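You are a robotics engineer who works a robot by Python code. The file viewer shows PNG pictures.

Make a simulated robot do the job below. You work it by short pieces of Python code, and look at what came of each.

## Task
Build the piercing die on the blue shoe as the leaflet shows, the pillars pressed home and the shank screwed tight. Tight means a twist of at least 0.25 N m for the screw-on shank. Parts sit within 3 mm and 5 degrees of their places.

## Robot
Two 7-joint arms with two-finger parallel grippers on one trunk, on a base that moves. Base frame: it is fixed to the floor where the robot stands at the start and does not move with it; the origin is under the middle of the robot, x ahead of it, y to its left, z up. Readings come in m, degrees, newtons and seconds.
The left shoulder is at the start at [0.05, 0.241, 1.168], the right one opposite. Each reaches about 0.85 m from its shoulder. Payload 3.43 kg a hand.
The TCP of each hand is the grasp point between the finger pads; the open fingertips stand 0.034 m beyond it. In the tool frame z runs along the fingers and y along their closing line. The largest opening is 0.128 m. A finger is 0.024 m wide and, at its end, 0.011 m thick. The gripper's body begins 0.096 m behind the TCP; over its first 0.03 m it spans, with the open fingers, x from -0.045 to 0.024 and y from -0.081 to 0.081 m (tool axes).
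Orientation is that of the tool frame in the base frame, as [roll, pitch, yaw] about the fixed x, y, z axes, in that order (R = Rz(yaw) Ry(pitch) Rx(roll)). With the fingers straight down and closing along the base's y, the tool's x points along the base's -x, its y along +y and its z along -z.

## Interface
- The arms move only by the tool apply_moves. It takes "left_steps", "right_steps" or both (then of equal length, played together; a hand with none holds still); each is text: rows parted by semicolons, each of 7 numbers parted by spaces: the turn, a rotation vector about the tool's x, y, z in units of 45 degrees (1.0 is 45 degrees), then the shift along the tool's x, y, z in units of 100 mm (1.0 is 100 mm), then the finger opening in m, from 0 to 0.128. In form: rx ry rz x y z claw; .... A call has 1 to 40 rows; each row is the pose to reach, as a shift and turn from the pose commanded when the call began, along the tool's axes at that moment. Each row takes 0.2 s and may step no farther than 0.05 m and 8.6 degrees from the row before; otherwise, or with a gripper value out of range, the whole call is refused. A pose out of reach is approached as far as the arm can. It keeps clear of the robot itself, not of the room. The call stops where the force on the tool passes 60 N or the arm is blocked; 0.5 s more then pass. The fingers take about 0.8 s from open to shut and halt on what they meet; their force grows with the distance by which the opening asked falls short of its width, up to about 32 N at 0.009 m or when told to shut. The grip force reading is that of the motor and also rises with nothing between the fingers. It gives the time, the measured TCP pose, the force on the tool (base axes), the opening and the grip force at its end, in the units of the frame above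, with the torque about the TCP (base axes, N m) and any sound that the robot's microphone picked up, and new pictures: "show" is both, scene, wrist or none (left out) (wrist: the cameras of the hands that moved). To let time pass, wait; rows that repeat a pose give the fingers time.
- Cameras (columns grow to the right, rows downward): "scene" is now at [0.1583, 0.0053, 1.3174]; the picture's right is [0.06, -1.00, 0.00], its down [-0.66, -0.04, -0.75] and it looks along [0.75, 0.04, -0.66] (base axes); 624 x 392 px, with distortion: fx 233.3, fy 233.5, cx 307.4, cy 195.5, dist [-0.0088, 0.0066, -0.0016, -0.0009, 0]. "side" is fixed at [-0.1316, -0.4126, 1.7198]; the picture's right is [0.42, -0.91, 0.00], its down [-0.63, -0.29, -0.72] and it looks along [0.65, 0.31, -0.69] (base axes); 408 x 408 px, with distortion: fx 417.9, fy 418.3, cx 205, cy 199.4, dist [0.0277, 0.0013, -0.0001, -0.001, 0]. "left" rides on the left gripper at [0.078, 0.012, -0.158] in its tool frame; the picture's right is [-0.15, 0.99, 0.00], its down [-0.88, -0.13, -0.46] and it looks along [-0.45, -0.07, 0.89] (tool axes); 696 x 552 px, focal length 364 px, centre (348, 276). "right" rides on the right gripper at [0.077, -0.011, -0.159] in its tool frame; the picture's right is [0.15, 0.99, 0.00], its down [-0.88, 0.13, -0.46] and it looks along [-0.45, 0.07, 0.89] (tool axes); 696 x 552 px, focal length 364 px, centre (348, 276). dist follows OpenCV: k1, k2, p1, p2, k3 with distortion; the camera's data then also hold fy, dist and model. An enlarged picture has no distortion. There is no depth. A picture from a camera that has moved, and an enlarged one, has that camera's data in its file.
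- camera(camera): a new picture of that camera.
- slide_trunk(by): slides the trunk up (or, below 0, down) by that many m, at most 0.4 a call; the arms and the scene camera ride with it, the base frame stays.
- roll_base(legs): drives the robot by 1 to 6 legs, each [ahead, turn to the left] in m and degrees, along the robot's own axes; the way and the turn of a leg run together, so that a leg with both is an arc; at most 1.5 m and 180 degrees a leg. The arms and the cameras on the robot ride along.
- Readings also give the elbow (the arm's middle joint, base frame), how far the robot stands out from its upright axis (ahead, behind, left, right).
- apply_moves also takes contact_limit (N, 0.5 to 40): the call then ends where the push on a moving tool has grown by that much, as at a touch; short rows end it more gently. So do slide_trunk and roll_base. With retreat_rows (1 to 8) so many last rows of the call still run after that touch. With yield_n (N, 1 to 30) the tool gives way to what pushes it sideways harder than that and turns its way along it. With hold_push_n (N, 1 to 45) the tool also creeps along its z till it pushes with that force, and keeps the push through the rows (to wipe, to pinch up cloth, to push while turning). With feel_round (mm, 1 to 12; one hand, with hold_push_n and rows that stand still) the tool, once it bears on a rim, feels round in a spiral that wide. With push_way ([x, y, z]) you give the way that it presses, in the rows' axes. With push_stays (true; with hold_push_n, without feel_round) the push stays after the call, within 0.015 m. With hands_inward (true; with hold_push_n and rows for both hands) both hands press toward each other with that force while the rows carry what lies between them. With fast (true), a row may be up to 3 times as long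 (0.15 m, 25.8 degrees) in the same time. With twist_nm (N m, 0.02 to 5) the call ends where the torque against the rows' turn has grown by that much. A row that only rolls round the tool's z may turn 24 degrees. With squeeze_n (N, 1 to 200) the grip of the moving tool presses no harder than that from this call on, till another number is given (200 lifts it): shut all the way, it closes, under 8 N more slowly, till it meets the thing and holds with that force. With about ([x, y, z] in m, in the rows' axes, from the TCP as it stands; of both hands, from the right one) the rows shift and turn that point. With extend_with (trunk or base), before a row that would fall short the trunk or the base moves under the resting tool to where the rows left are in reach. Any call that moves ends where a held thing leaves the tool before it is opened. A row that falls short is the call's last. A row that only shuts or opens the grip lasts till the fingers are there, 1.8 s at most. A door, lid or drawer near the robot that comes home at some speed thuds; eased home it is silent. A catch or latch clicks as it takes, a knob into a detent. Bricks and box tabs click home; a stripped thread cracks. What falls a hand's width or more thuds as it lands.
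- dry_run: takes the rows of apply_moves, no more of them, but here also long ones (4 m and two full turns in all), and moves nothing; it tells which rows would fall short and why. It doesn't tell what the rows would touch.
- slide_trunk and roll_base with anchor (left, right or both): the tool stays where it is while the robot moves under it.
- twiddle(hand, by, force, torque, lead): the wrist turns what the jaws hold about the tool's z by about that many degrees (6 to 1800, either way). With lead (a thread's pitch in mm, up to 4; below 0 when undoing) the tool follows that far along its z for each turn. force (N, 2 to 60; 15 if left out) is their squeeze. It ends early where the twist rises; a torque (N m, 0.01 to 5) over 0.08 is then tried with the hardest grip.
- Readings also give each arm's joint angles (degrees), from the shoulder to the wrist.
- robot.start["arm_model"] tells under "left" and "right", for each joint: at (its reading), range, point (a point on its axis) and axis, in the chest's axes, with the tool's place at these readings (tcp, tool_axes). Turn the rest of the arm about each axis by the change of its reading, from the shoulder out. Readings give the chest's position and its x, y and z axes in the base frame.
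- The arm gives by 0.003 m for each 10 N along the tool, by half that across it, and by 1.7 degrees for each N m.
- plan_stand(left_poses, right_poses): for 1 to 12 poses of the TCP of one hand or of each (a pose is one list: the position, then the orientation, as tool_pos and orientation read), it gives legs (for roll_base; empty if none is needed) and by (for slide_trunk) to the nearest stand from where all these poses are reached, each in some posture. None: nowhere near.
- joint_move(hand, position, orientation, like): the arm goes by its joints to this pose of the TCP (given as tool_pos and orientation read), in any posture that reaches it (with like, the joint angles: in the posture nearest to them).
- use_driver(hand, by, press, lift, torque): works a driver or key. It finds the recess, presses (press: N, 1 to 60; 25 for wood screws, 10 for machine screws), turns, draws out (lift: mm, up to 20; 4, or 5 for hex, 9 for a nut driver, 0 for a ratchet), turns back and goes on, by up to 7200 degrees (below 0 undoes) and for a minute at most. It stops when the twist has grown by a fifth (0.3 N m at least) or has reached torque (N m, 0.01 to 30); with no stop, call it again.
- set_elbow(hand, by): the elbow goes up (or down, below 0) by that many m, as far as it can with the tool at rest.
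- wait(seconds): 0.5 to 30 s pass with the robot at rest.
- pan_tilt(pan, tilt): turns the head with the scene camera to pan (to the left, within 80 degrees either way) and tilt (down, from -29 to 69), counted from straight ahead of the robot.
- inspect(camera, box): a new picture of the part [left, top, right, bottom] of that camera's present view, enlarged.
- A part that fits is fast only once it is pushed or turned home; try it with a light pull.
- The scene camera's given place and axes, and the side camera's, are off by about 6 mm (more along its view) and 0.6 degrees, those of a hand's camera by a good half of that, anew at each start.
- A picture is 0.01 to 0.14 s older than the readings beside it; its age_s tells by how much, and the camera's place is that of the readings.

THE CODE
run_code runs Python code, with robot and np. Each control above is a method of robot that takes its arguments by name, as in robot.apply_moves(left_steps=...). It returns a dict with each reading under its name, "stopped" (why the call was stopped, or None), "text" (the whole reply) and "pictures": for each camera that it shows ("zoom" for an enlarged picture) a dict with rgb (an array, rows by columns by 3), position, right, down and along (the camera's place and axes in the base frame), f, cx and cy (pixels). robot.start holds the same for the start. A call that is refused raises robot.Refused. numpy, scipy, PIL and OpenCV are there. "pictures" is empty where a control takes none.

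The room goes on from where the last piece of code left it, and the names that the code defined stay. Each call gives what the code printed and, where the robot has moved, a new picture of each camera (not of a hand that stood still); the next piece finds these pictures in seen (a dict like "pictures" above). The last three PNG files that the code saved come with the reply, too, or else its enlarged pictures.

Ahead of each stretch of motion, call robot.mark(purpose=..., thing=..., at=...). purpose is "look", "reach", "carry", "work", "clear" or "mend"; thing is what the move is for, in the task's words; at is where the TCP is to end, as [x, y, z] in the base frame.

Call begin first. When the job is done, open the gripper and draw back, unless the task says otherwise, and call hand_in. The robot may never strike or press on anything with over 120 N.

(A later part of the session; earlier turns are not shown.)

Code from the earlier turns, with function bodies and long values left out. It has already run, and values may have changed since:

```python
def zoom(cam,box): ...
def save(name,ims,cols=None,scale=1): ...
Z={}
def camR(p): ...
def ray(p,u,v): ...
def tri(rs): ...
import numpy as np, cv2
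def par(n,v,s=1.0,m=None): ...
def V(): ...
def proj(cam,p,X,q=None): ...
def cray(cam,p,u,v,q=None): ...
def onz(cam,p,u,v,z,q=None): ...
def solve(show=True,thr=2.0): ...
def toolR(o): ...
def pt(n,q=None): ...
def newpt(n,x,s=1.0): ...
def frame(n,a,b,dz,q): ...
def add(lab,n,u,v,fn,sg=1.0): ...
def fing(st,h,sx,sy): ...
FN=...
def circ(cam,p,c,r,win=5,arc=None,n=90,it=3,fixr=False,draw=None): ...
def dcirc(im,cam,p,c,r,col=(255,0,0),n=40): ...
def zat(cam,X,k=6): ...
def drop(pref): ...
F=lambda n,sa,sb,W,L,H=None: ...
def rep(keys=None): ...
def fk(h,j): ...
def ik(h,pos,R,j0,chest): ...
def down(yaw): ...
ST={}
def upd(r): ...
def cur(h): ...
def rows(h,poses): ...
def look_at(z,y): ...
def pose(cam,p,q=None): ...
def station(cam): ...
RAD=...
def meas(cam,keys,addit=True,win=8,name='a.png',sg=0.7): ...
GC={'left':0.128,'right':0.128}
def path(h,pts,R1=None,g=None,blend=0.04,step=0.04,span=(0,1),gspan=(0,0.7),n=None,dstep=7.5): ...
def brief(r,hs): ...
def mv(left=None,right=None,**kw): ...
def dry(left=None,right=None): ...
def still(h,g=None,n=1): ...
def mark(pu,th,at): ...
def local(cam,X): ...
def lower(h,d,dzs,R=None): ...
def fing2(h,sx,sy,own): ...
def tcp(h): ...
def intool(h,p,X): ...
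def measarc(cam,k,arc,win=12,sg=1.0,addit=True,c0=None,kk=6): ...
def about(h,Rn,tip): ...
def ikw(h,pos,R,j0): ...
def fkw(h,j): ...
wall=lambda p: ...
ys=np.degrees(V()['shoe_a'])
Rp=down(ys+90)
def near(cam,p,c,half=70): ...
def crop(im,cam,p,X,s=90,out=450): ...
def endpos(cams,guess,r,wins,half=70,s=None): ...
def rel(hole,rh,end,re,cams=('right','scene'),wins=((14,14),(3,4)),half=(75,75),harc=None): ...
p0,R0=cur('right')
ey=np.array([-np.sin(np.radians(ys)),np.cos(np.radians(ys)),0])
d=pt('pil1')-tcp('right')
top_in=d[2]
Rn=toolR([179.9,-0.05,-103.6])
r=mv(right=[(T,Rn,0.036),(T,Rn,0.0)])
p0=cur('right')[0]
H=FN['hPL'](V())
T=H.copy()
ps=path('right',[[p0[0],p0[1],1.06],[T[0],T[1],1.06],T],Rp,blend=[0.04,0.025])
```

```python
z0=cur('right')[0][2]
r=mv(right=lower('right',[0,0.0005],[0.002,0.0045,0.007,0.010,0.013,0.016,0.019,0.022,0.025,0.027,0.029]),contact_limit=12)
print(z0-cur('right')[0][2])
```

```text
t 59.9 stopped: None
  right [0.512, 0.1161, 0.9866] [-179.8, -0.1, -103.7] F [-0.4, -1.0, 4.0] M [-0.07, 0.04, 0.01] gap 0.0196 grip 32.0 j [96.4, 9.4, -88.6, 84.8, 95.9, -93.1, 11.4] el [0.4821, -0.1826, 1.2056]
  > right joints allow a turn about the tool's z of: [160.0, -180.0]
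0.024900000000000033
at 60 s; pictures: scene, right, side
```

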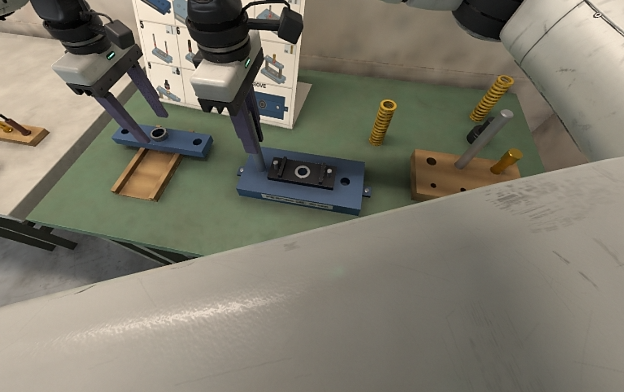

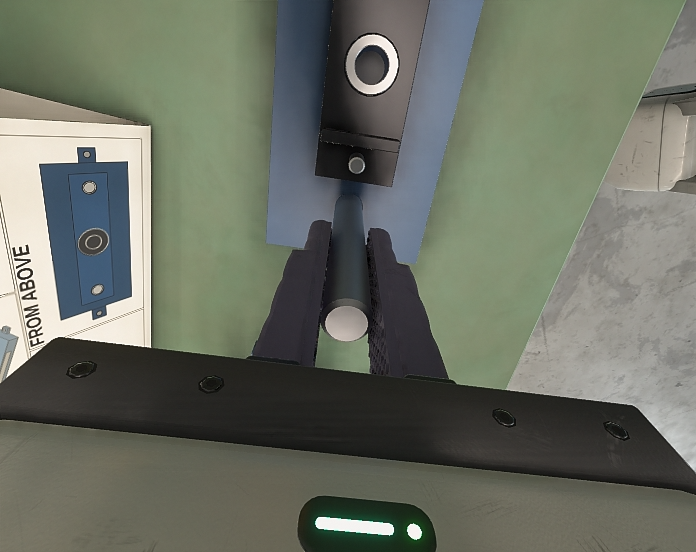

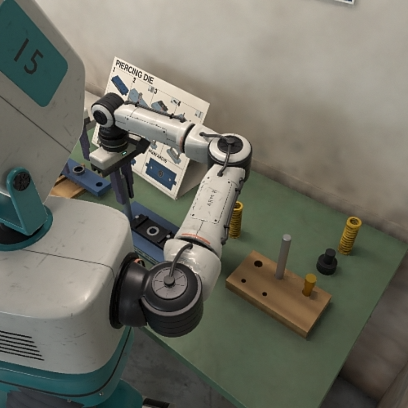

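```python
def toppx(h='right'):
    p=zoom(h,[290,275,406,367]); c=onz(h,p,340,295,p['position'][2]-0.1139); o=circ(h,p,c,.008,20); return proj(h,p,o[0]),o[1:]
print(toppx())
mark('work','first pillar',cur('right')[0]-[0,0,0.002])
r=mv(right=still('right',n=8),hold_push_n=35)
print(z0-cur('right')[0][2],toppx())
```

```text
(array([339.5979, 294.329 ]), (0.00794, 0.02, 90))
t 61.7 stopped: None
  right [0.5111, 0.1156, 0.9843] [-179.9, 0.6, -103.6] F [-0.9, -5.3, 28.9] M [0.04, 0.31, -0.05] gap 0.0196 grip 32.0 j [95.7, 9.7, -88.4, 84.9, 95.4, -92.6, 11.3] el [0.4824, -0.1809, 1.2001]
  > right joints allow a turn about the tool's z of: [160.0, -180.0]
  > heard: snap
0.027200000000000113 (array([338.853 , 306.0749]), (0.0081, 0.02, 90))
at 62 s; pictures: scene, side, 498_zoom.png, 500_zoom.png
```

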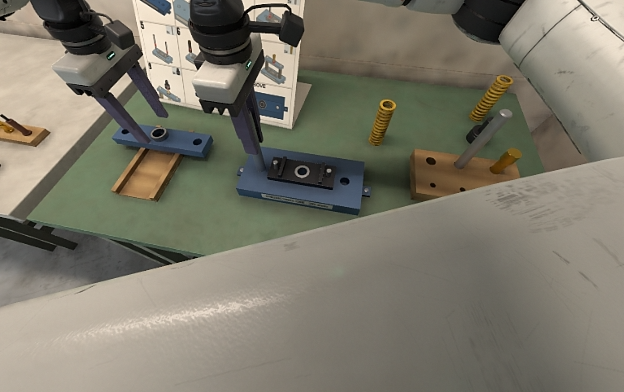

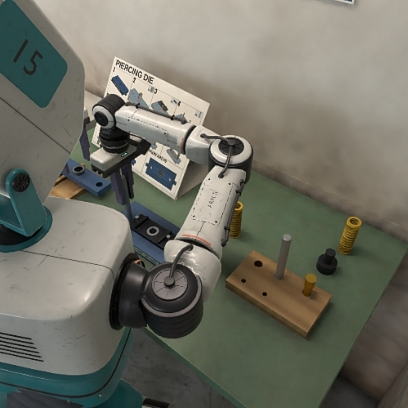

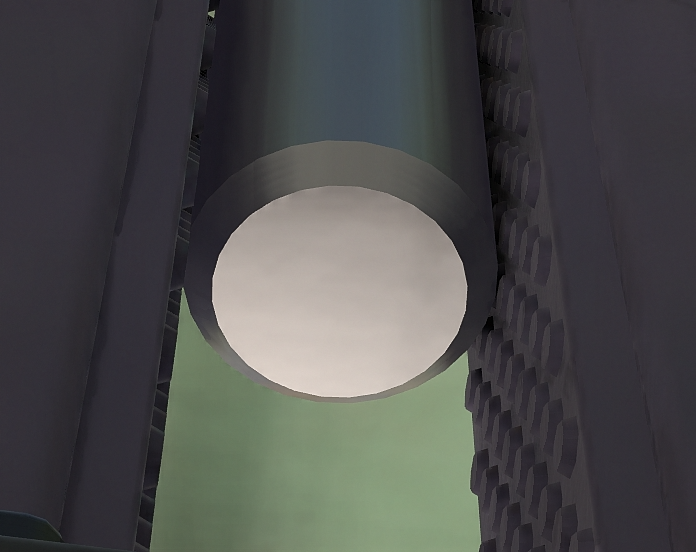

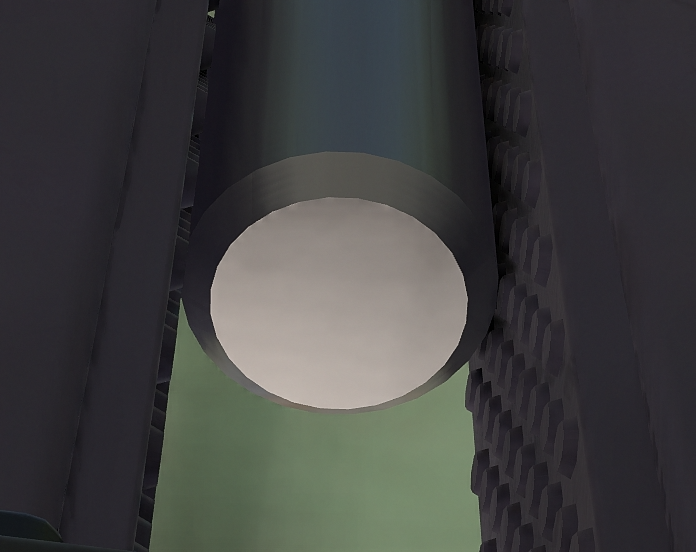

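```python
r=mv(right=lower('right',[0,0],[-0.0032,-0.0032,-0.0032]))
fz=r['right_ft_force'][2]
if fz>-7:
    dz=(fz+10)*0.0003; r=mv(right=lower('right',[0,0],[-dz*0.6,-dz,-dz,-dz]))
print(z0-cur('right')[0][2],toppx())
```

```text
t 62.4 stopped: None
  right [0.5112, 0.1156, 0.9843] [-179.9, 0.6, -103.6] F [-1.6, -4.8, 24.1] M [0.11, 0.14, 0.04] gap 0.0196 grip 31.6 j [95.8, 9.7, -88.3, 85.0, 95.4, -92.6, 11.4] el [0.4824, -0.1809, 1.2001]
  > right joints allow a turn about the tool's z of: [160.0, -180.0]
t 63.3 stopped: None
  right [0.5112, 0.1156, 0.9843] [-179.9, 0.6, -103.6] F [0.5, -2.8, 4.7] M [0.38, 0.01, 0.02] gap 0.0196 grip 31.7 j [95.8, 9.9, -88.2, 85.4, 95.3, -92.7, 11.7] el [0.4819, -0.1837, 1.1982]
  > right joints allow a turn about the tool's z of: [160.0, -180.0]
0.027200000000000113 (array([338.8251, 306.1036]), (0.0081, 0.02, 90))
at 63 s; pictures: scene, side, 504_zoom.png
```

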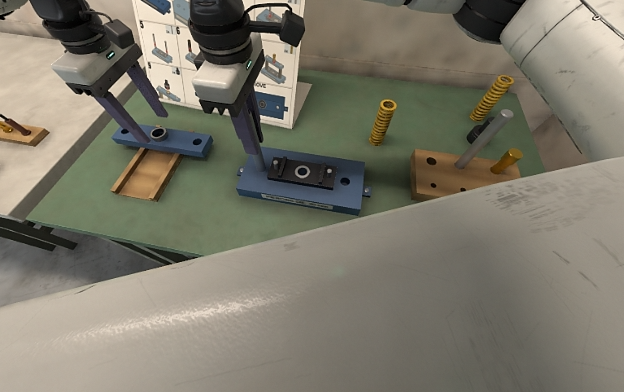

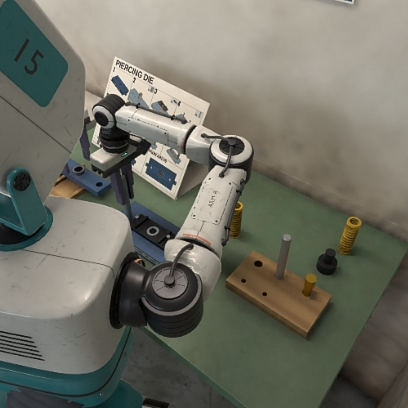

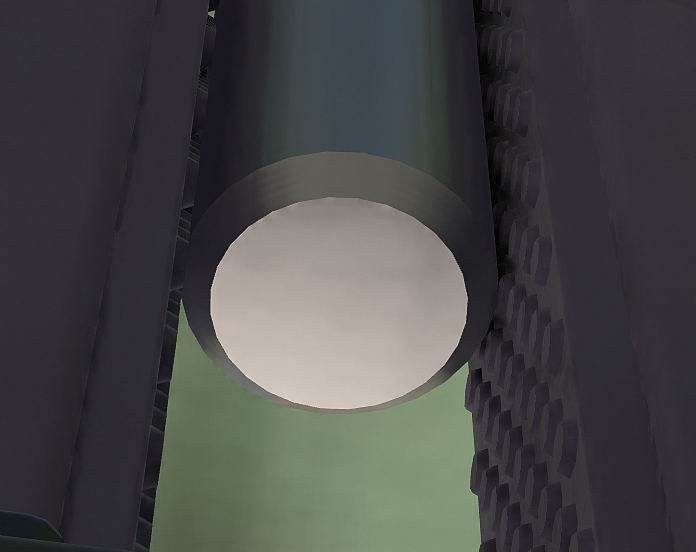

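```python
r=mv(right=lower('right',[0,0],[-0.007,-0.007,-0.007]))
print(z0-cur('right')[0][2],toppx()); save('a.png',[np.zeros((8,8,3),np.uint8)])
```

```text
t 64.0 stopped: None
  right [0.5112, 0.1156, 0.9843] [180.0, 0.6, -103.6] F [-1.2, -1.8, -10.9] M [0.41, -0.19, -0.04] gap 0.0196 grip 31.8 j [95.8, 9.9, -88.1, 85.6, 95.3, -92.7, 11.7] el [0.4819, -0.1837, 1.1982]
  > right joints allow a turn about the tool's z of: [160.0, -180.0]
0.027200000000000113 (array([339.1157, 306.018 ]), (0.0081, 0.02, 90))
at 64 s; pictures: scene, side, a.png
```

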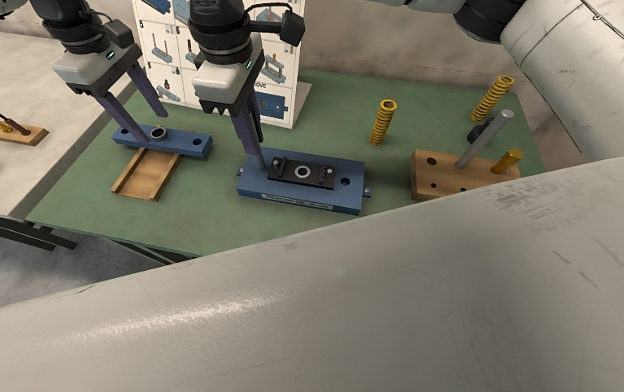

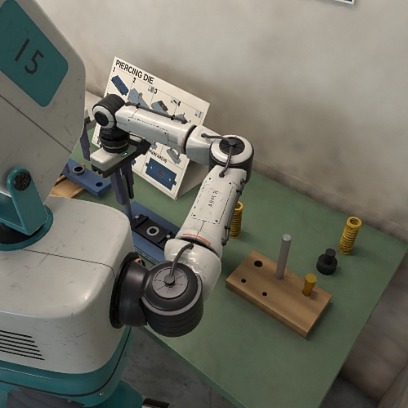

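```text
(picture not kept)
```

```python
ST['right_tool_pos']=[0.512,0.116,0.9885]; ST['right_orientation']=[-179.9,0.0,-103.7]
p0,R0=cur('right'); T=pt('pil2').copy(); T[2]=0.98
GC['right']=0.05
ps=[(p0-[0,0,0.003],R0,0.0),(p0-[0,0,0.003],R0,0.05)]+path('right',[p0-0.07*ey-[0,0,.003],T+0.08*ey,T],Rp,0.05,blend=[0.04,0.04])
if dry(right=ps):
    mark('reach','second pillar',T); mv(right=ps)
    meas('right',['pil2','punch'],win=16)
    sd=solve(thr=2.5); d=pt('pil2')-tcp('right'); print(d)
    FN['PLt']=lambda q:frame('shoe',0,q['sP'],0.150,q); FN['PRt']=lambda q:frame('shoe',0,-q['sP'],0.150,q); RAD['PLt']=RAD['PRt']=0.008
    meas('scene',['PLt'],win=4,name='b.png',addit=False); meas('side',['PLt'],win=4,name=None,addit=False)
    Z['r_sh2']=zat('right',[0.597,-0.418,0.89],4); Z['r_sh2']['_st']=station('right'); save('c.png',[Z['r_sh'],Z['r_sh2']])
```

```text
dry: every row is in reach
t 68.0 stopped: None
  right [0.4973, -0.3195, 0.9803] [-179.8, 0.1, -103.6] F [-1.3, -0.1, 0.0] M [-0.03, -0.01, 0.01] gap 0.0498 grip 0.1 j [92.5, 88.0, -83.4, 119.4, 94.6, -97.6, -32.4] el [0.2683, -0.5127, 1.1722]
  > right joints allow a turn about the tool's z of: [200.0, -140.0]
right pil2 [ 0.6  -0.81] (0.00792, 0.02, 90)
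right punch [ 0.09 -0.19] (0.01191, 0.02, 89)
cost 64.48605170695728 195
[0.0018 0.0002 0.0444]
scene PLt [ 1.22 -0.15] (0.00803, 0.07, 85)
side PLt [0.93 0.11] (0.00805, 0.11, 87)
at 68 s; pictures: scene, right, side, a.png, b.png, c.png
```

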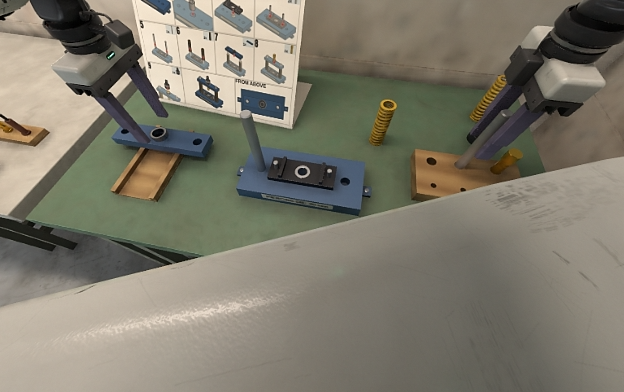

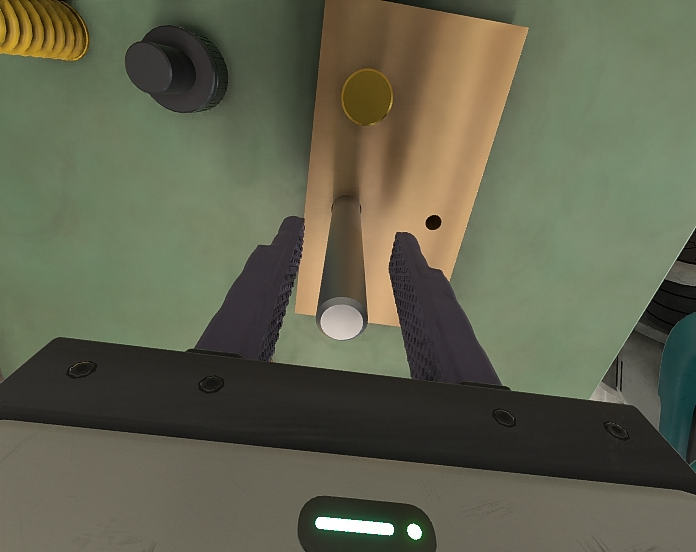

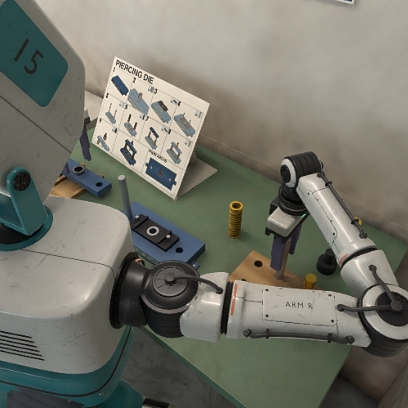

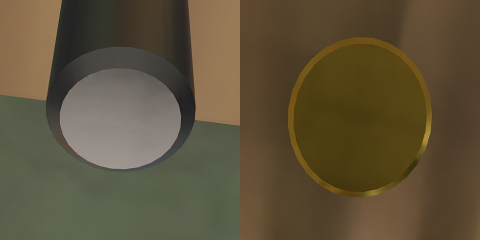

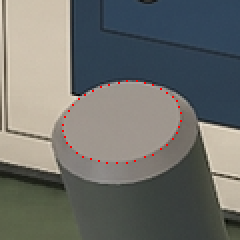

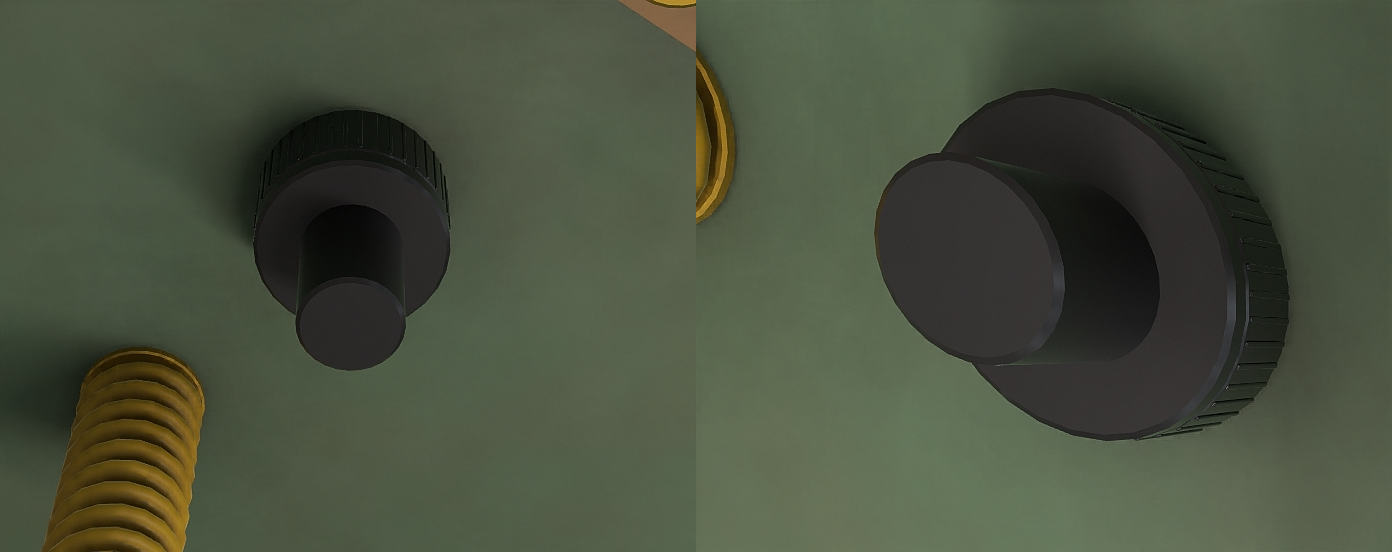

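```python
top_in=d[2]; d[2]=0; T=cur('right')[0]+d*0.9; Rn=cur('right')[1]
r=mv(right=[(T,Rn,0.036),(T,Rn,0.0)])
assert 0.016<r['right_finger_gap']<0.022
p0=cur('right')[0]; H=FN['hPR'](V()); T=H.copy(); T[2]=1.0135
ps=path('right',[[p0[0],p0[1],1.05],[T[0],T[1],1.045],T],Rp,blend=[0.033,0.025])
if dry(right=ps):
    mark('carry','second pillar',[T[0],T[1],0.986]); mv(right=ps)
    station('right')
    g=tcp('right')+cur('right')[1]@[0,0,0.168-top_in]; print(g)
    x=rel(FN['hPR'](V()),(.0102,.0102),g,.010,wins=((8,8),(3,4)))
```

```text
t 69.1 stopped: None
  right [0.5, -0.3194, 0.9807] [-179.9, 0.0, -103.5] F [-0.2, -1.0, 0.4] M [-0.03, 0.05, 0.01] gap 0.0195 grip 31.9 j [92.4, 87.6, -83.4, 119.0, 94.5, -97.7, -32.5] el [0.2713, -0.5114, 1.1739]
  > right joints allow a turn about the tool's z of: [200.0, -140.0]
dry: every row is in reach
t 71.8 stopped: None
  right [0.4684, -0.0651, 1.0144] [-179.8, 0.0, -103.5] F [-0.2, -0.1, -4.4] M [0.0, -0.01, -0.01] gap 0.0195 grip 32.4 j [99.6, 43.5, -85.1, 119.8, 101.7, -96.3, 13.1] el [0.4467, -0.3638, 1.2102]
  > right joints allow a turn about the tool's z of: [160.0, -180.0]
[ 0.4686 -0.0639  0.8886]
right end (array([ 0.4677, -0.0642,  0.8886]), 0.01, 0.03, 89) hole (array([ 0.468 , -0.0634,  0.8794]), 0.0102, 0.03, 88)
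scene end (array([ 0.4685, -0.0644,  0.8886]), 0.01, 0.09, 90) hole (array([ 0.4686, -0.0633,  0.8794]), 0.0102, 0.01, 90)
offset mm [-0.3616 -0.9474] end z 0.8890253215771023 res [-0.0128 -0.0164  0.0128  0.0164]
at 72 s; pictures: scene, right, side, a.png
```

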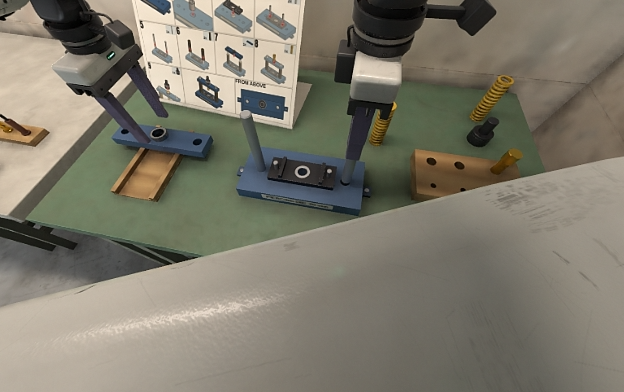

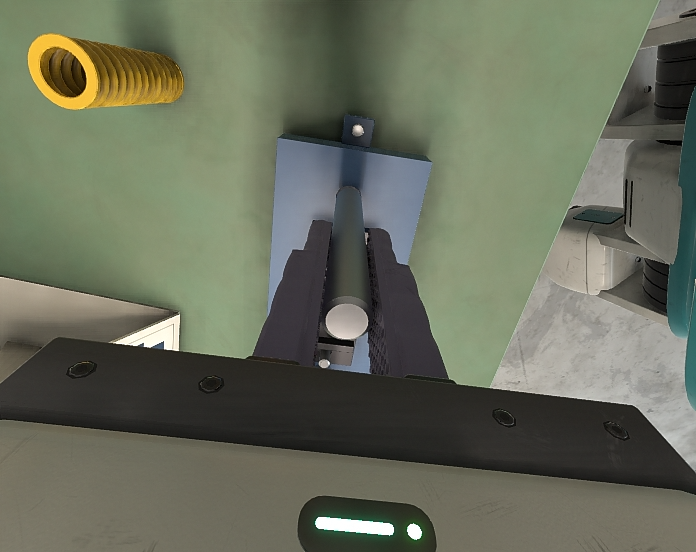

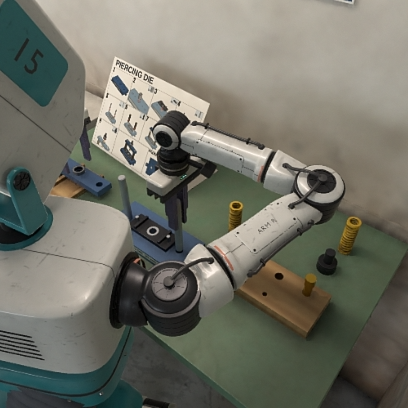

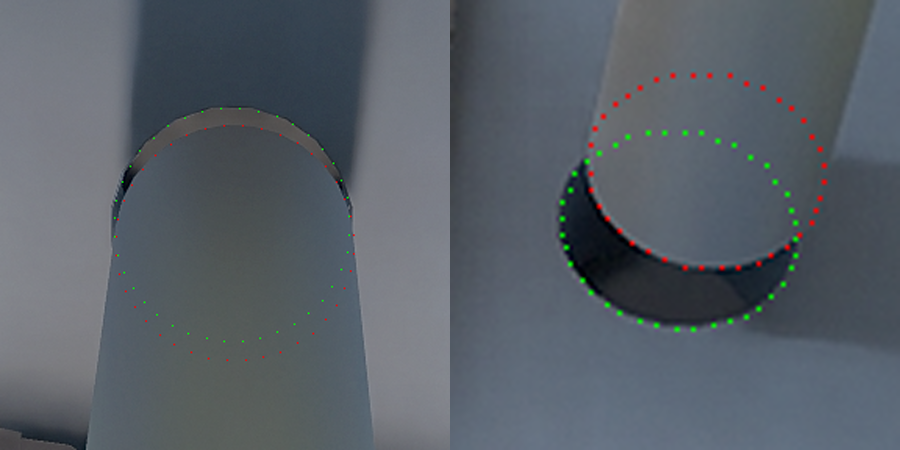

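```python
z0=cur('right')[0][2]
r=mv(right=lower('right',[0.00036,0.00095],[0.002,0.005,0.008,0.011,0.015,0.019,0.023,0.026,0.0285,0.030]),contact_limit=12)
dz=z0-cur('right')[0][2]; print(dz); pre=(list(ST['right_tool_pos']),list(ST['right_orientation']))
if dz>0.024:
    mark('work','second pillar',cur('right')[0]-[0,0,0.002])
    r=mv(right=still('right',n=8),hold_push_n=35); print(z0-cur('right')[0][2])
```

```text
t 74.6 stopped: stopped in row 10 (right hand): the force on the tool changed by as much as was asked; the commanded pose now lies on the row's line, as far along as the tool got
  right [0.4701, -0.0622, 0.9866] [-179.9, 0.0, -103.5] F [-0.2, 0.3, -4.9] M [0.0, 0.01, 0.02] gap 0.0195 grip 31.8 j [96.4, 43.7, -86.8, 120.8, 97.8, -94.0, 13.3] el [0.4455, -0.3624, 1.1996]
  > right joints allow a turn about the tool's z of: [160.0, -180.0]
  > heard: snap
  > stopped in row 10 (right hand): the force on the tool changed by as much as was asked; the commanded pose now lies on the row's line, as far along as the tool got
0.027799999999999936
t 76.4 stopped: None
  right [0.4704, -0.062, 0.9858] [-179.9, 0.4, -103.5] F [-2.1, -3.3, 29.3] M [-0.02, 0.38, -0.02] gap 0.0195 grip 31.6 j [95.9, 43.9, -86.6, 120.6, 97.4, -93.8, 12.9] el [0.4476, -0.364, 1.1944]
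  > right joints allow a turn about the tool's z of: [160.0, -180.0]
0.02859999999999996
at 76 s; pictures: scene, right, side
```

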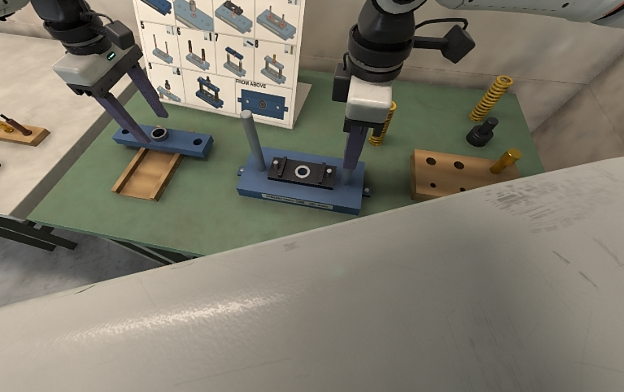

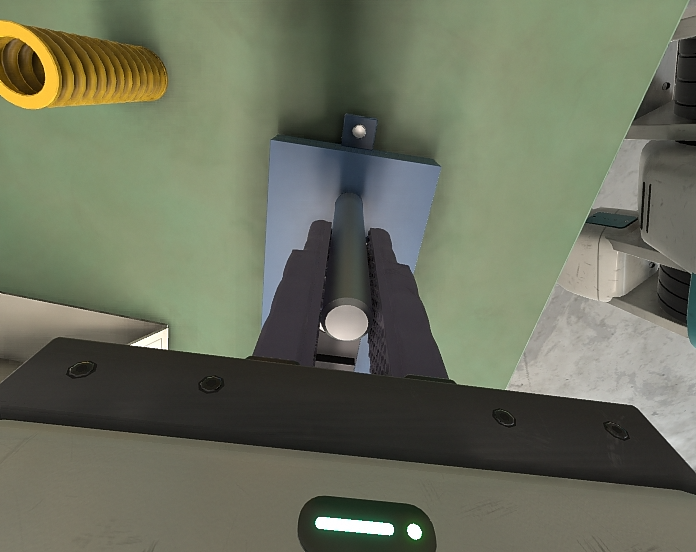

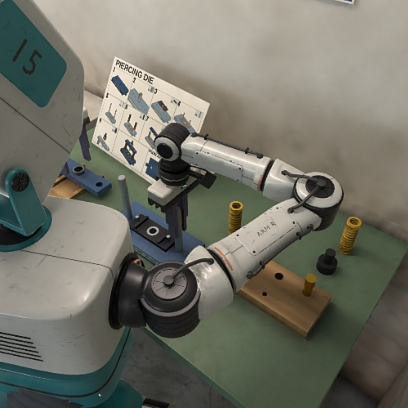

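```python
r=mv(right=lower('right',[0,0],[-0.008,-0.014,-0.018,-0.018,-0.018])); print(z0-cur('right')[0][2])
for pos,yw in (([0.606,-0.162,0.93],76.4),([0.676,-0.449,0.93],76.4),([0.676,-0.449,0.93],30),([0.512,0.116,1.12],76.4),([0.468,-0.063,1.12],76.4),([0.468,-0.063,1.10],76.4),([0.49,0.026,1.11],76.4),([0.481,-0.394,0.95],76.4),([0.481,-0.394,1.05],76.4)):
    j,e=ikw('right',pos,down(yw),ST['right_joint angles']); print(pos,yw,j.round(),round(e,2),fkw('right',j)[2].round(2))
```

```text
t 77.5 stopped: None
  right [0.4704, -0.062, 0.9858] [-180.0, 0.4, -103.5] F [-2.5, 0.7, -10.0] M [0.2, -0.08, -0.05] gap 0.0195 grip 32.1 j [96.0, 43.9, -86.4, 121.0, 97.5, -93.9, 13.3] el [0.4476, -0.364, 1.1944]
  > right joints allow a turn about the tool's z of: [160.0, -180.0]
0.02859999999999996
[0.606, -0.162, 0.93] 76.4 [ 90.  52. -91.  97.  90. -89. -20.] 0.0 [ 0.42 -0.4   1.17]
[0.676, -0.449, 0.93] 76.4 [ 90.  66. -91.  58.  91. -89. -72.] 0.01 [ 0.38 -0.45  1.17]
[0.676, -0.449, 0.93] 30 [ 90.  66. -92.  58.  91. -89. -25.] 0.01 [ 0.38 -0.45  1.17]
[0.512, 0.116, 1.12] 76.4 [ 109.    6.  -81.   75.  106. -105.    8.] 0.01 [ 0.46 -0.17  1.27]
[0.468, -0.063, 1.12] 76.4 [ 110.   40.  -77.  111.  114. -107.   12.] 0.0 [ 0.44 -0.35  1.26]
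[0.468, -0.063, 1.1] 76.4 [ 108.   41.  -79.  113.  112. -105.   12.] 0.0 [ 0.44 -0.35  1.25]
[0.49, 0.026, 1.11] 76.4 [ 108.   24.  -80.   97.  109. -105.   13.] 0.0 [ 0.47 -0.26  1.26]
[0.481, -0.394, 0.95] 76.4 [ 93.  99. -90. 117.  91. -93. -47.] 0.01 [ 0.21 -0.53  1.17]
[0.481, -0.394, 1.05] 76.4 [ 103.   95.  -79.  112.   98. -112.  -45.] 0.01 [ 0.23 -0.52  1.17]
at 78 s; pictures: scene, side
```

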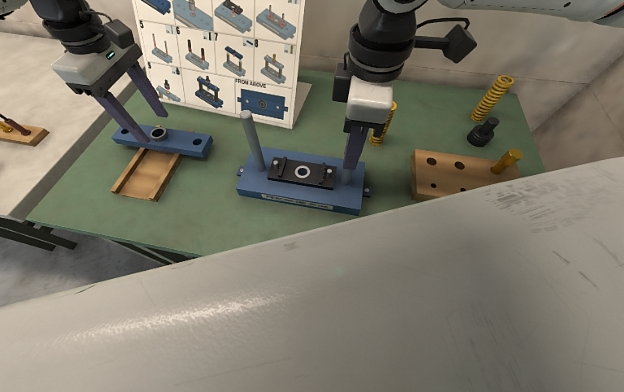

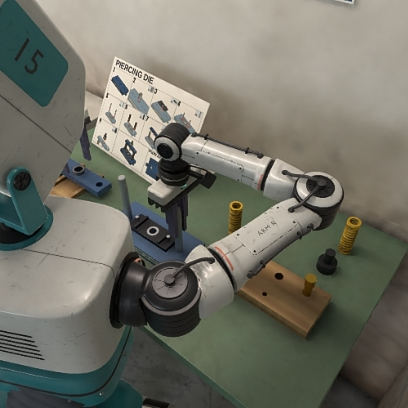

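```python
ST['right_tool_pos']=[0.4704,-0.062,0.990]; ST['right_orientation']=[-179.9,0.1,-103.5]
p0,R0=cur('right'); T=pt('spr1').copy(); T[2]=0.928
GC['right']=0.05
ps=[(p0-[0,0,0.003],R0,0.0),(p0-[0,0,0.003],R0,0.05)]+path('right',[p0-0.06*ey+[0,0,.012],[T[0],T[1],1.02],T],Rp,0.058,blend=[0.03,0.035])
if dry(right=ps):
    mark('reach','first spring',T); mv(right=ps)
    meas('right',['spr1'],win=16)
    sd=solve(thr=2.5); d=pt('spr1')-tcp('right'); print(d)
    meas('scene',['PLt','PRt'],win=4,name='b.png',addit=False)
```

```text
dry: every row is in reach
t 80.7 stopped: None
  right [0.6039, -0.1623, 0.9248] [179.7, -0.2, -103.9] F [0.5, 0.3, -0.4] M [-0.02, 0.0, -0.02] gap 0.0586 grip 0.0 j [89.3, 52.6, -90.6, 97.0, 89.7, -89.3, -19.4] el [0.4218, -0.3978, 1.1663]
  > right joints allow a turn about the tool's z of: [190.0, -150.0]
right spr1 [0.05 0.37] (0.01156, 0.08, 90)
cost 64.54033326349102 196
[0.0024 0.0021 0.0349]
scene PLt [ 1.22 -0.17] (0.00803, 0.07, 84)
scene PRt [ 0.97 -0.39] (0.008, 0.07, 87)
at 81 s; pictures: scene, right, side, a.png, b.png
```

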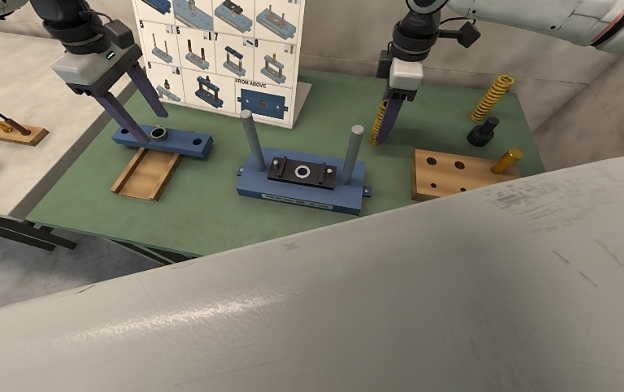

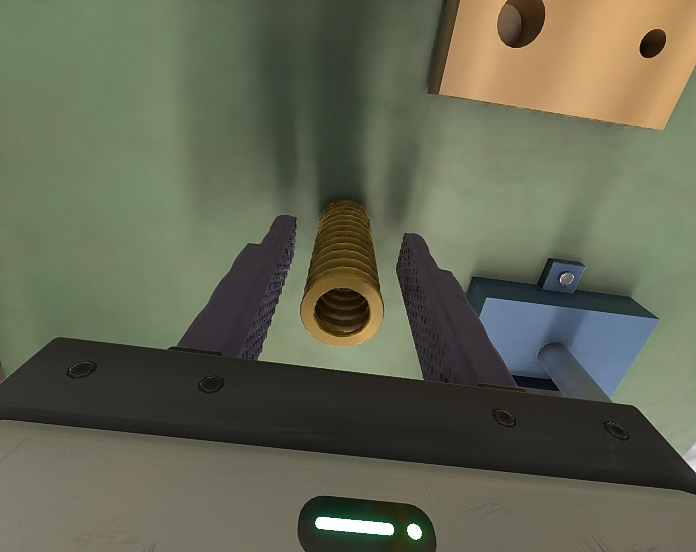

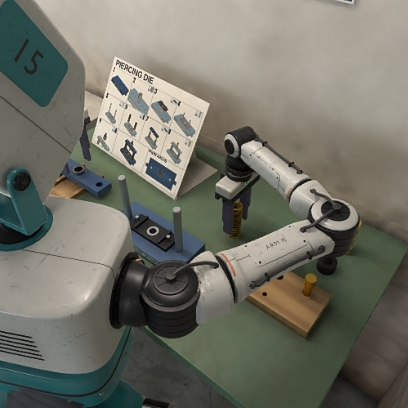

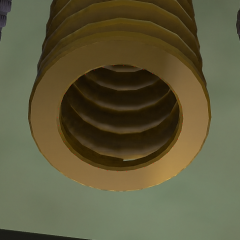

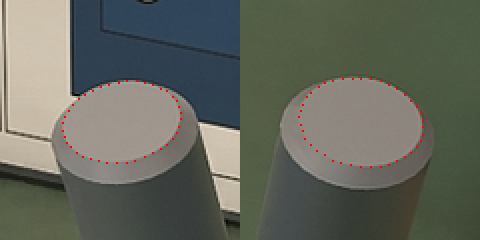

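```python
T=cur('right')[0]+[0.0023,0.0013,0]; Rn=toolR([179.9,-0.05,-103.7])
r=mv(right=[(T,Rn,0.046),(T,Rn,0.022)])
assert 0.028<r['right_finger_gap']<0.036
p0=cur('right')[0]; hb=p0[2]-0.8505; H=FN['PLt'](V()); T=H+[0,0,hb+0.008]
ps=path('right',[[p0[0],p0[1],1.02],[0.565,0.0,T[2]+0.015],[T[0],T[1],T[2]+0.015],T],Rp,blend=[0.07,0.06,0.015])
if dry(right=ps):
    mark('carry','first spring',[T[0],T[1],0.8795+hb]); mv(right=ps)
    station('right'); g=tcp('right')+cur('right')[1]@[0,0,hb]; print(g,H)
    A=[zat(c,H,6 if c!='side' else 10) for c in ('right','scene','side')]; ims=[]
    for c,a in zip(('right','scene','side'),A):
        im=a['rgb'].copy(); dcirc(im,c,a,g,.017,(255,0,0),60); dcirc(im,c,a,H-[0,0,.002],.01,(0,255,0),60); ims.append(crop(im,c,a,H,200 if c=='right' else 110,500))
    save('a.png',ims)
```

```text
t 81.6 stopped: None
  right [0.6051, -0.162, 0.9253] [-179.9, -0.1, -103.5] F [-0.2, -0.4, -1.0] M [0.01, 0.06, -0.02] gap 0.0334 grip 31.6 j [89.3, 52.3, -90.5, 96.8, 89.3, -89.1, -19.8] el [0.4221, -0.4016, 1.1662]
  > right joints allow a turn about the tool's z of: [190.0, -150.0]
dry: every row is in reach
t 84.7 stopped: None
  right [0.5145, 0.1168, 1.1122] [-179.9, 0.2, -103.5] F [-0.2, 0.1, -2.6] M [0.01, 0.04, 0.01] gap 0.0334 grip 31.8 j [112.3, 7.0, -87.7, 75.3, 110.4, -100.0, 6.3] el [0.457, -0.1748, 1.2898]
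  > right joints allow a turn about the tool's z of: [190.0, -180.0]
[0.5144 0.1154 1.0379] [0.5118 0.1159 1.0294]
at 85 s; pictures: scene, right, side, a.png
```

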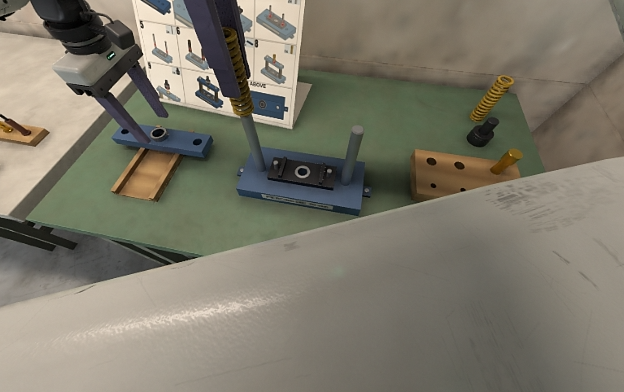

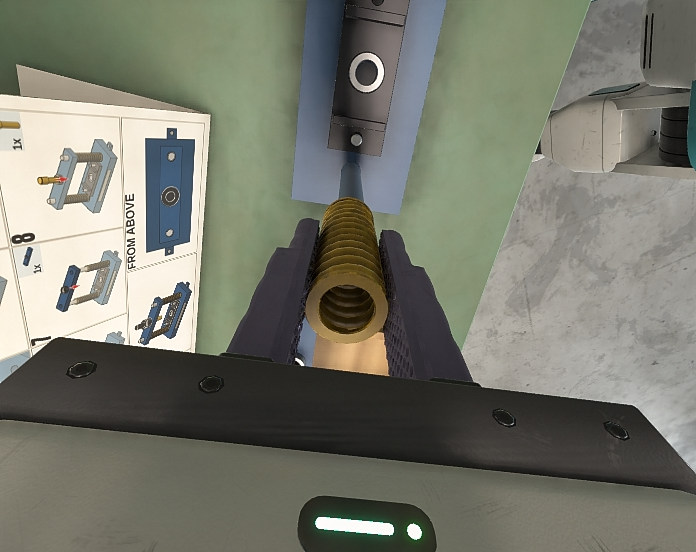

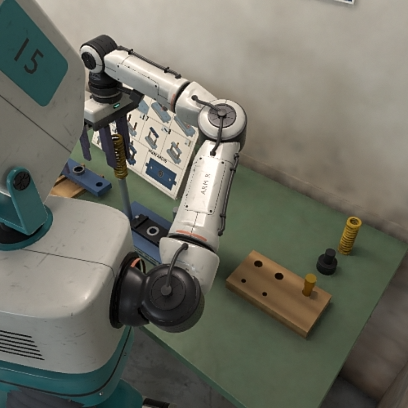

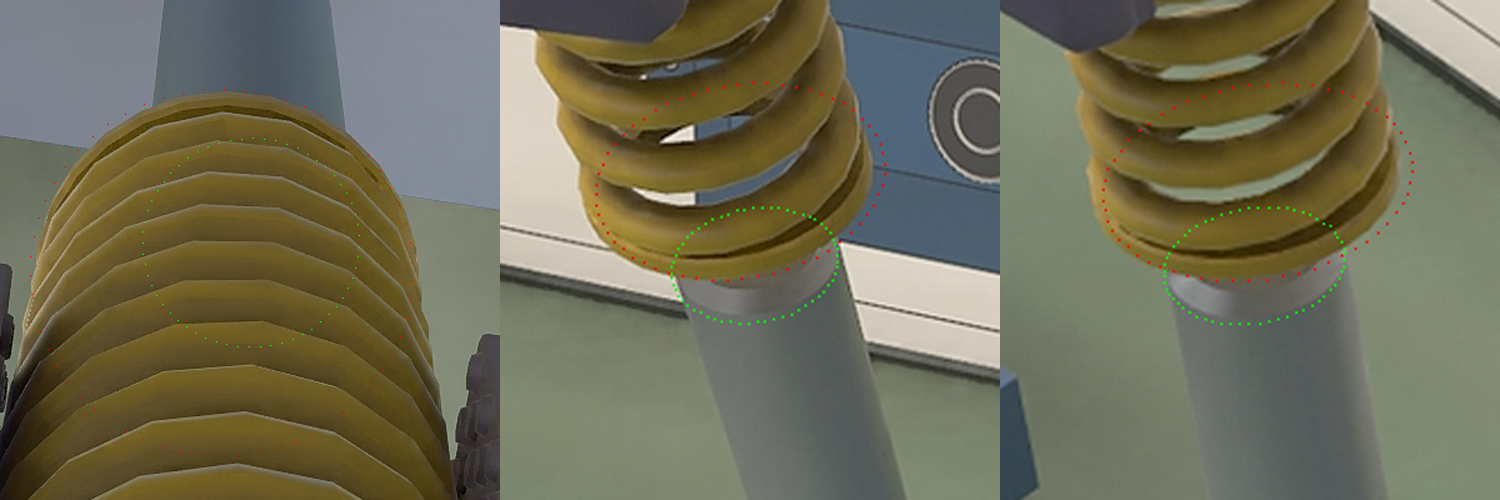

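```python
e=endpos(['right','scene','side'],np.array([0.5142,0.1172,1.0375]),.0169,[6,4,4]); print(e)
h=endpos(['scene','side'],H-[0,0,0.0015],.01,[3,3],half=60); print(h)
e=endpos(['right','scene','side'],e[0],.0169,[3,3,3]); print(e)
```

```text
right (array([0.5139, 0.1176, 1.0375]), 0.0169, 0.08, 81)
scene (array([0.5147, 0.1166, 1.0375]), 0.0169, 0.08, 87)
side (array([0.5144, 0.1167, 1.0375]), 0.0169, 0.11, 84)
(array([0.5141, 0.1167, 1.038 ]), [np.float64(0.6), np.float64(0.3), np.float64(0.4)])
scene (array([0.5124, 0.1155, 1.0279]), 0.01, 0.09, 90)
side (array([0.5121, 0.1153, 1.0279]), 0.01, 0.15, 81)
(array([0.5124, 0.1155, 1.0278]), [np.float64(0.1), np.float64(0.1)])
right (array([0.514 , 0.1169, 1.038 ]), 0.0169, 0.03, 76)
scene (array([0.5141, 0.1165, 1.038 ]), 0.0169, 0.08, 86)
side (array([0.514 , 0.1163, 1.038 ]), 0.0169, 0.12, 84)
(array([0.5141, 0.1166, 1.0379]), [np.float64(0.3), np.float64(0.1), np.float64(0.2)])
at 85 s; pictures: a.png
```

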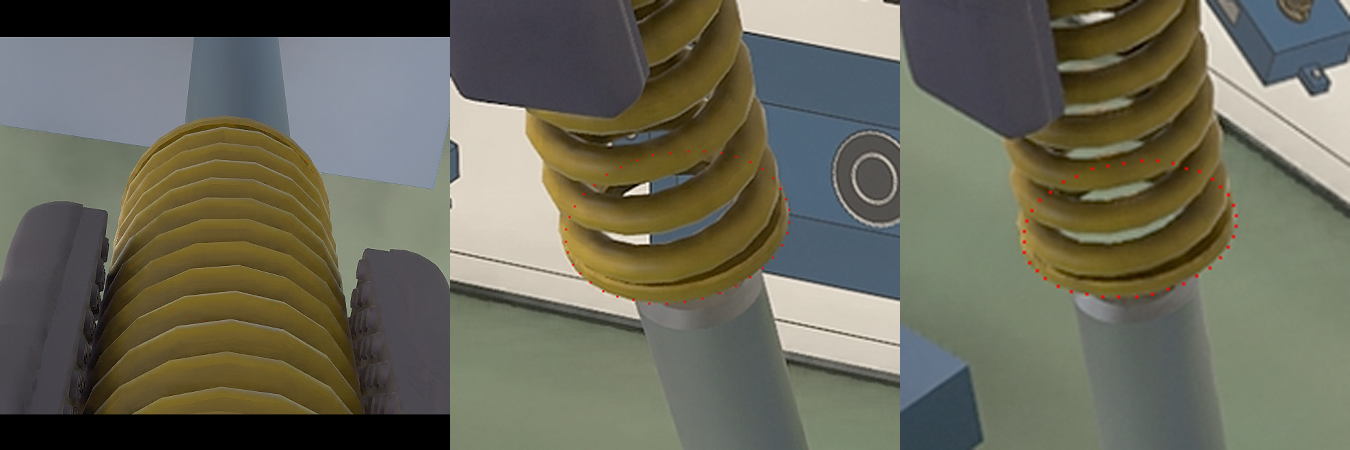

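```python
z0=cur('right')[0][2]
r=mv(right=lower('right',[-0.0018,-0.0011],[0.003,0.006,0.009,0.013,0.018,0.023]),contact_limit=8)
if not r['stopped'] and np.abs(r['right_ft_force'][:2]).max()<4:
    rem=0.158-0.023
    r=mv(right=lower('right',[0,0],[0.008,0.025,0.047,0.07,0.092,0.11,0.122,0.129,0.133,rem,rem+0.001]))
print(z0-cur('right')[0][2])
```

```text
t 86.3 stopped: None
  right [0.5113, 0.1148, 1.0898] [-179.9, 0.2, -103.5] F [0.3, -0.1, -2.4] M [0.04, 0.02, 0.01] gap 0.0334 grip 31.5 j [111.2, 8.1, -89.8, 78.5, 110.0, -96.9, 7.5] el [0.46, -0.1818, 1.2815]
  > right joints allow a turn about the tool's z of: [190.0, -180.0]
t 88.6 stopped: None
  right [0.5121, 0.1147, 0.9555] [-179.8, 0.1, -103.5] F [0.3, -0.3, 2.5] M [-0.1, 0.1, 0.02] gap 0.0334 grip 31.6 j [98.8, 9.6, -97.5, 86.2, 99.0, -84.6, 11.3] el [0.4791, -0.1842, 1.217]
  > right joints allow a turn about the tool's z of: [190.0, -180.0]
0.15670000000000006
at 89 s; pictures: scene, right, side
```

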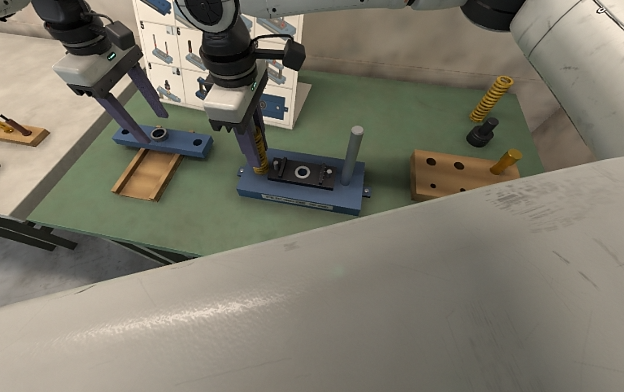

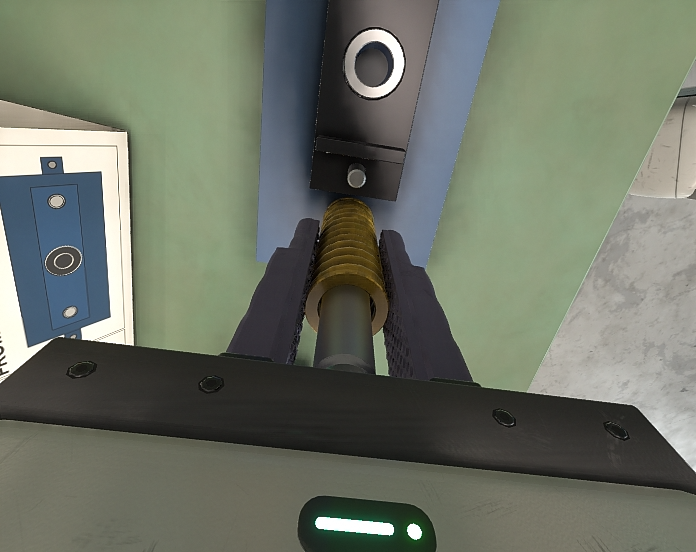

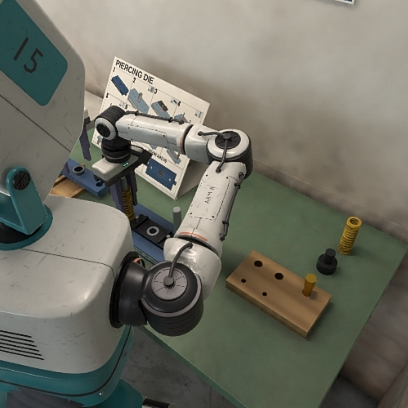

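```python
p0,R0=cur('right'); T=pt('spr2').copy(); T[2]=0.928; Rs=down(-5)
GC['right']=0.056
ps=[(p0+[0,0,0.001],R0,0.056)]+path('right',[p0-0.03*ey+[0,0,.135],[0.555,-0.10,1.085],[T[0],T[1],1.03],T],Rs,0.058,blend=[0.05,0.05,0.04],span=(0.2,0.85))
if dry(right=ps):
    mark('reach','second spring',T); mv(right=ps)
    meas('right',['spr2'],win=16)
    sd=solve(thr=2.5); d=pt('spr2')-tcp('right'); print(d)
    b=pt('spr2').copy(); b[2]=0.851; print(endpos(['right'],b,.0169,[10])[0]-tcp('right'))
```

```text
dry: every row is in reach
t 93.7 stopped: None
  right [0.6741, -0.4494, 0.9248] [-180.0, -0.3, 174.8] F [0.0, 0.3, -0.6] M [0.0, 0.04, 0.01] gap 0.0564 grip 0.1 j [97.5, 65.3, -104.4, 58.1, 96.8, -85.5, 9.6] el [0.3767, -0.453, 1.1842]
  > right joints allow a turn about the tool's z of: [160.0, -180.0]
right spr2 [0.45 0.46] (0.01114, 0.02, 88)
cost 64.72529937372528 197
[0.0024 0.001  0.0347]
right (array([ 0.6764, -0.448 ,  0.851 ]), 0.0169, 0.14, 81)
[ 0.0027  0.0018 -0.0731]
at 94 s; pictures: scene, right, side, a.png
```

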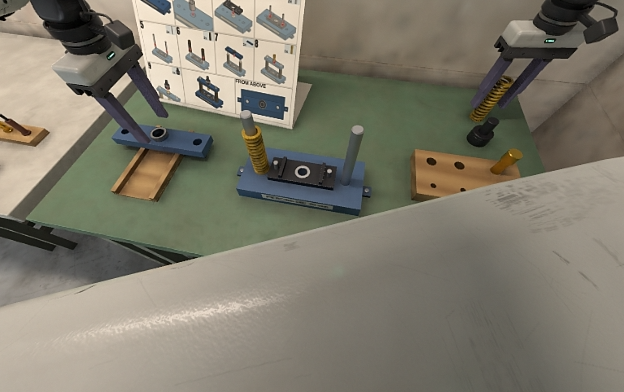

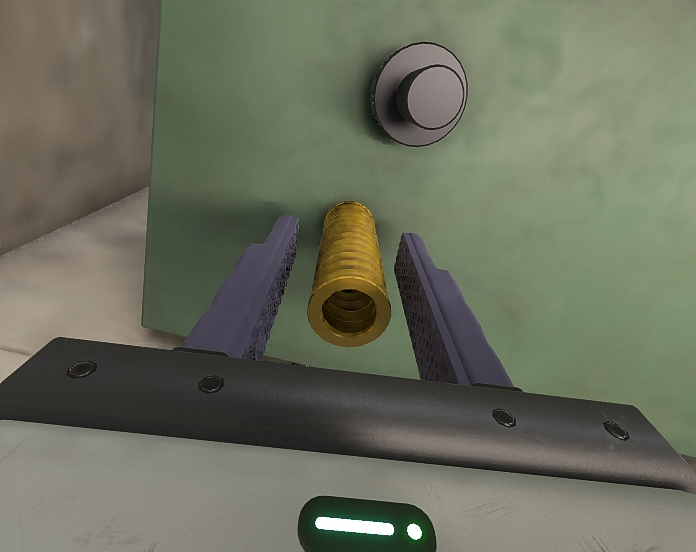

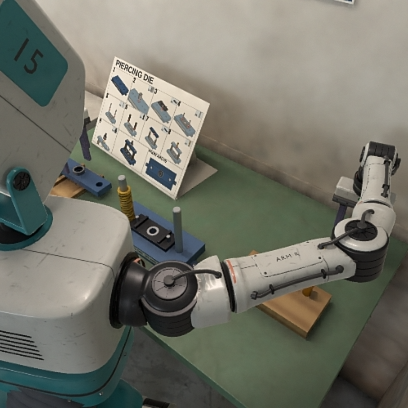

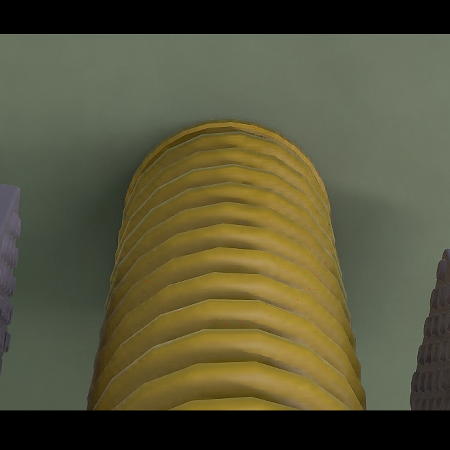

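```python
Z['r_sh3']=zat('right',[0.597,-0.418,0.89],4); Z['r_sh3']['_st']=station('right'); Z['r_sh']['_st']='~right2.7'
T=cur('right')[0]+[0.0024,0.0012,0]; Rn=toolR([180,-0.1,174.8])
r=mv(right=[(T,Rn,0.046),(T,Rn,0.022)])
assert 0.028<r['right_finger_gap']<0.036
p0=cur('right')[0]; hb=p0[2]-0.8505; H=FN['PRt'](V()); T=H+[0,0,hb+0.008]
ps=path('right',[[p0[0],p0[1],1.03],[0.53,-0.18,T[2]+0.012],[T[0],T[1],T[2]+0.012],T],Rp,blend=[0.06,0.06,0.012],span=(0.12,0.9))
if dry(right=ps):
    mark('carry','second spring',[T[0],T[1],0.8795+hb]); mv(right=ps)
    station('right'); g=tcp('right')+cur('right')[1]@[0,0,hb]; print(g,H)
    e=endpos(['right','scene'],g,.0169,[10,6]); print(e)
    h=endpos(['scene'],H-[0,0,0.0015],.01,[3],half=60)
    e=endpos(['right','scene'],e[0],.0169,[4,3]); print(e)
    save('b.png',[Z['r_sh3']])
```

```text
t 94.4 stopped: None
  right [0.6763, -0.4491, 0.9255] [-180.0, -0.3, 174.8] F [-0.5, 0.5, -0.2] M [0.0, -0.03, 0.02] gap 0.0331 grip 32.1 j [97.3, 64.8, -104.3, 57.5, 96.9, -85.4, 9.4] el [0.3793, -0.4509, 1.186]
  > right joints allow a turn about the tool's z of: [160.0, -180.0]
dry: every row is in reach
t 98.0 stopped: None
  right [0.4671, -0.0619, 1.1107] [-179.8, -0.2, -103.5] F [0.3, 0.4, -1.4] M [-0.02, -0.02, 0.03] gap 0.0331 grip 31.9 j [118.6, 40.6, -89.5, 111.7, 117.4, -99.6, 9.2] el [0.4263, -0.3521, 1.2875]
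  > right joints allow a turn about the tool's z of: [190.0, -180.0]
[ 0.4682 -0.0644  1.0349] [ 0.4686 -0.0633  1.0295]
right (array([ 0.468 , -0.0636,  1.0349]), 0.0169, 0.03, 88)
scene (array([ 0.4711, -0.0632,  1.0349]), 0.0169, 0.08, 70)
(array([ 0.4685, -0.0633,  1.0366]), [np.float64(1.0), np.float64(1.0)])
scene (array([ 0.4677, -0.0642,  1.028 ]), 0.01, 0.16, 67)
right (array([ 0.4686, -0.0632,  1.0366]), 0.0169, 0.06, 58)
scene (array([ 0.4695, -0.0624,  1.0366]), 0.0169, 0.05, 82)
(array([ 0.4689, -0.0627,  1.0367]), [np.float64(0.5), np.float64(0.5)])
at 98 s; pictures: scene, right, side, a.png, b.png
```

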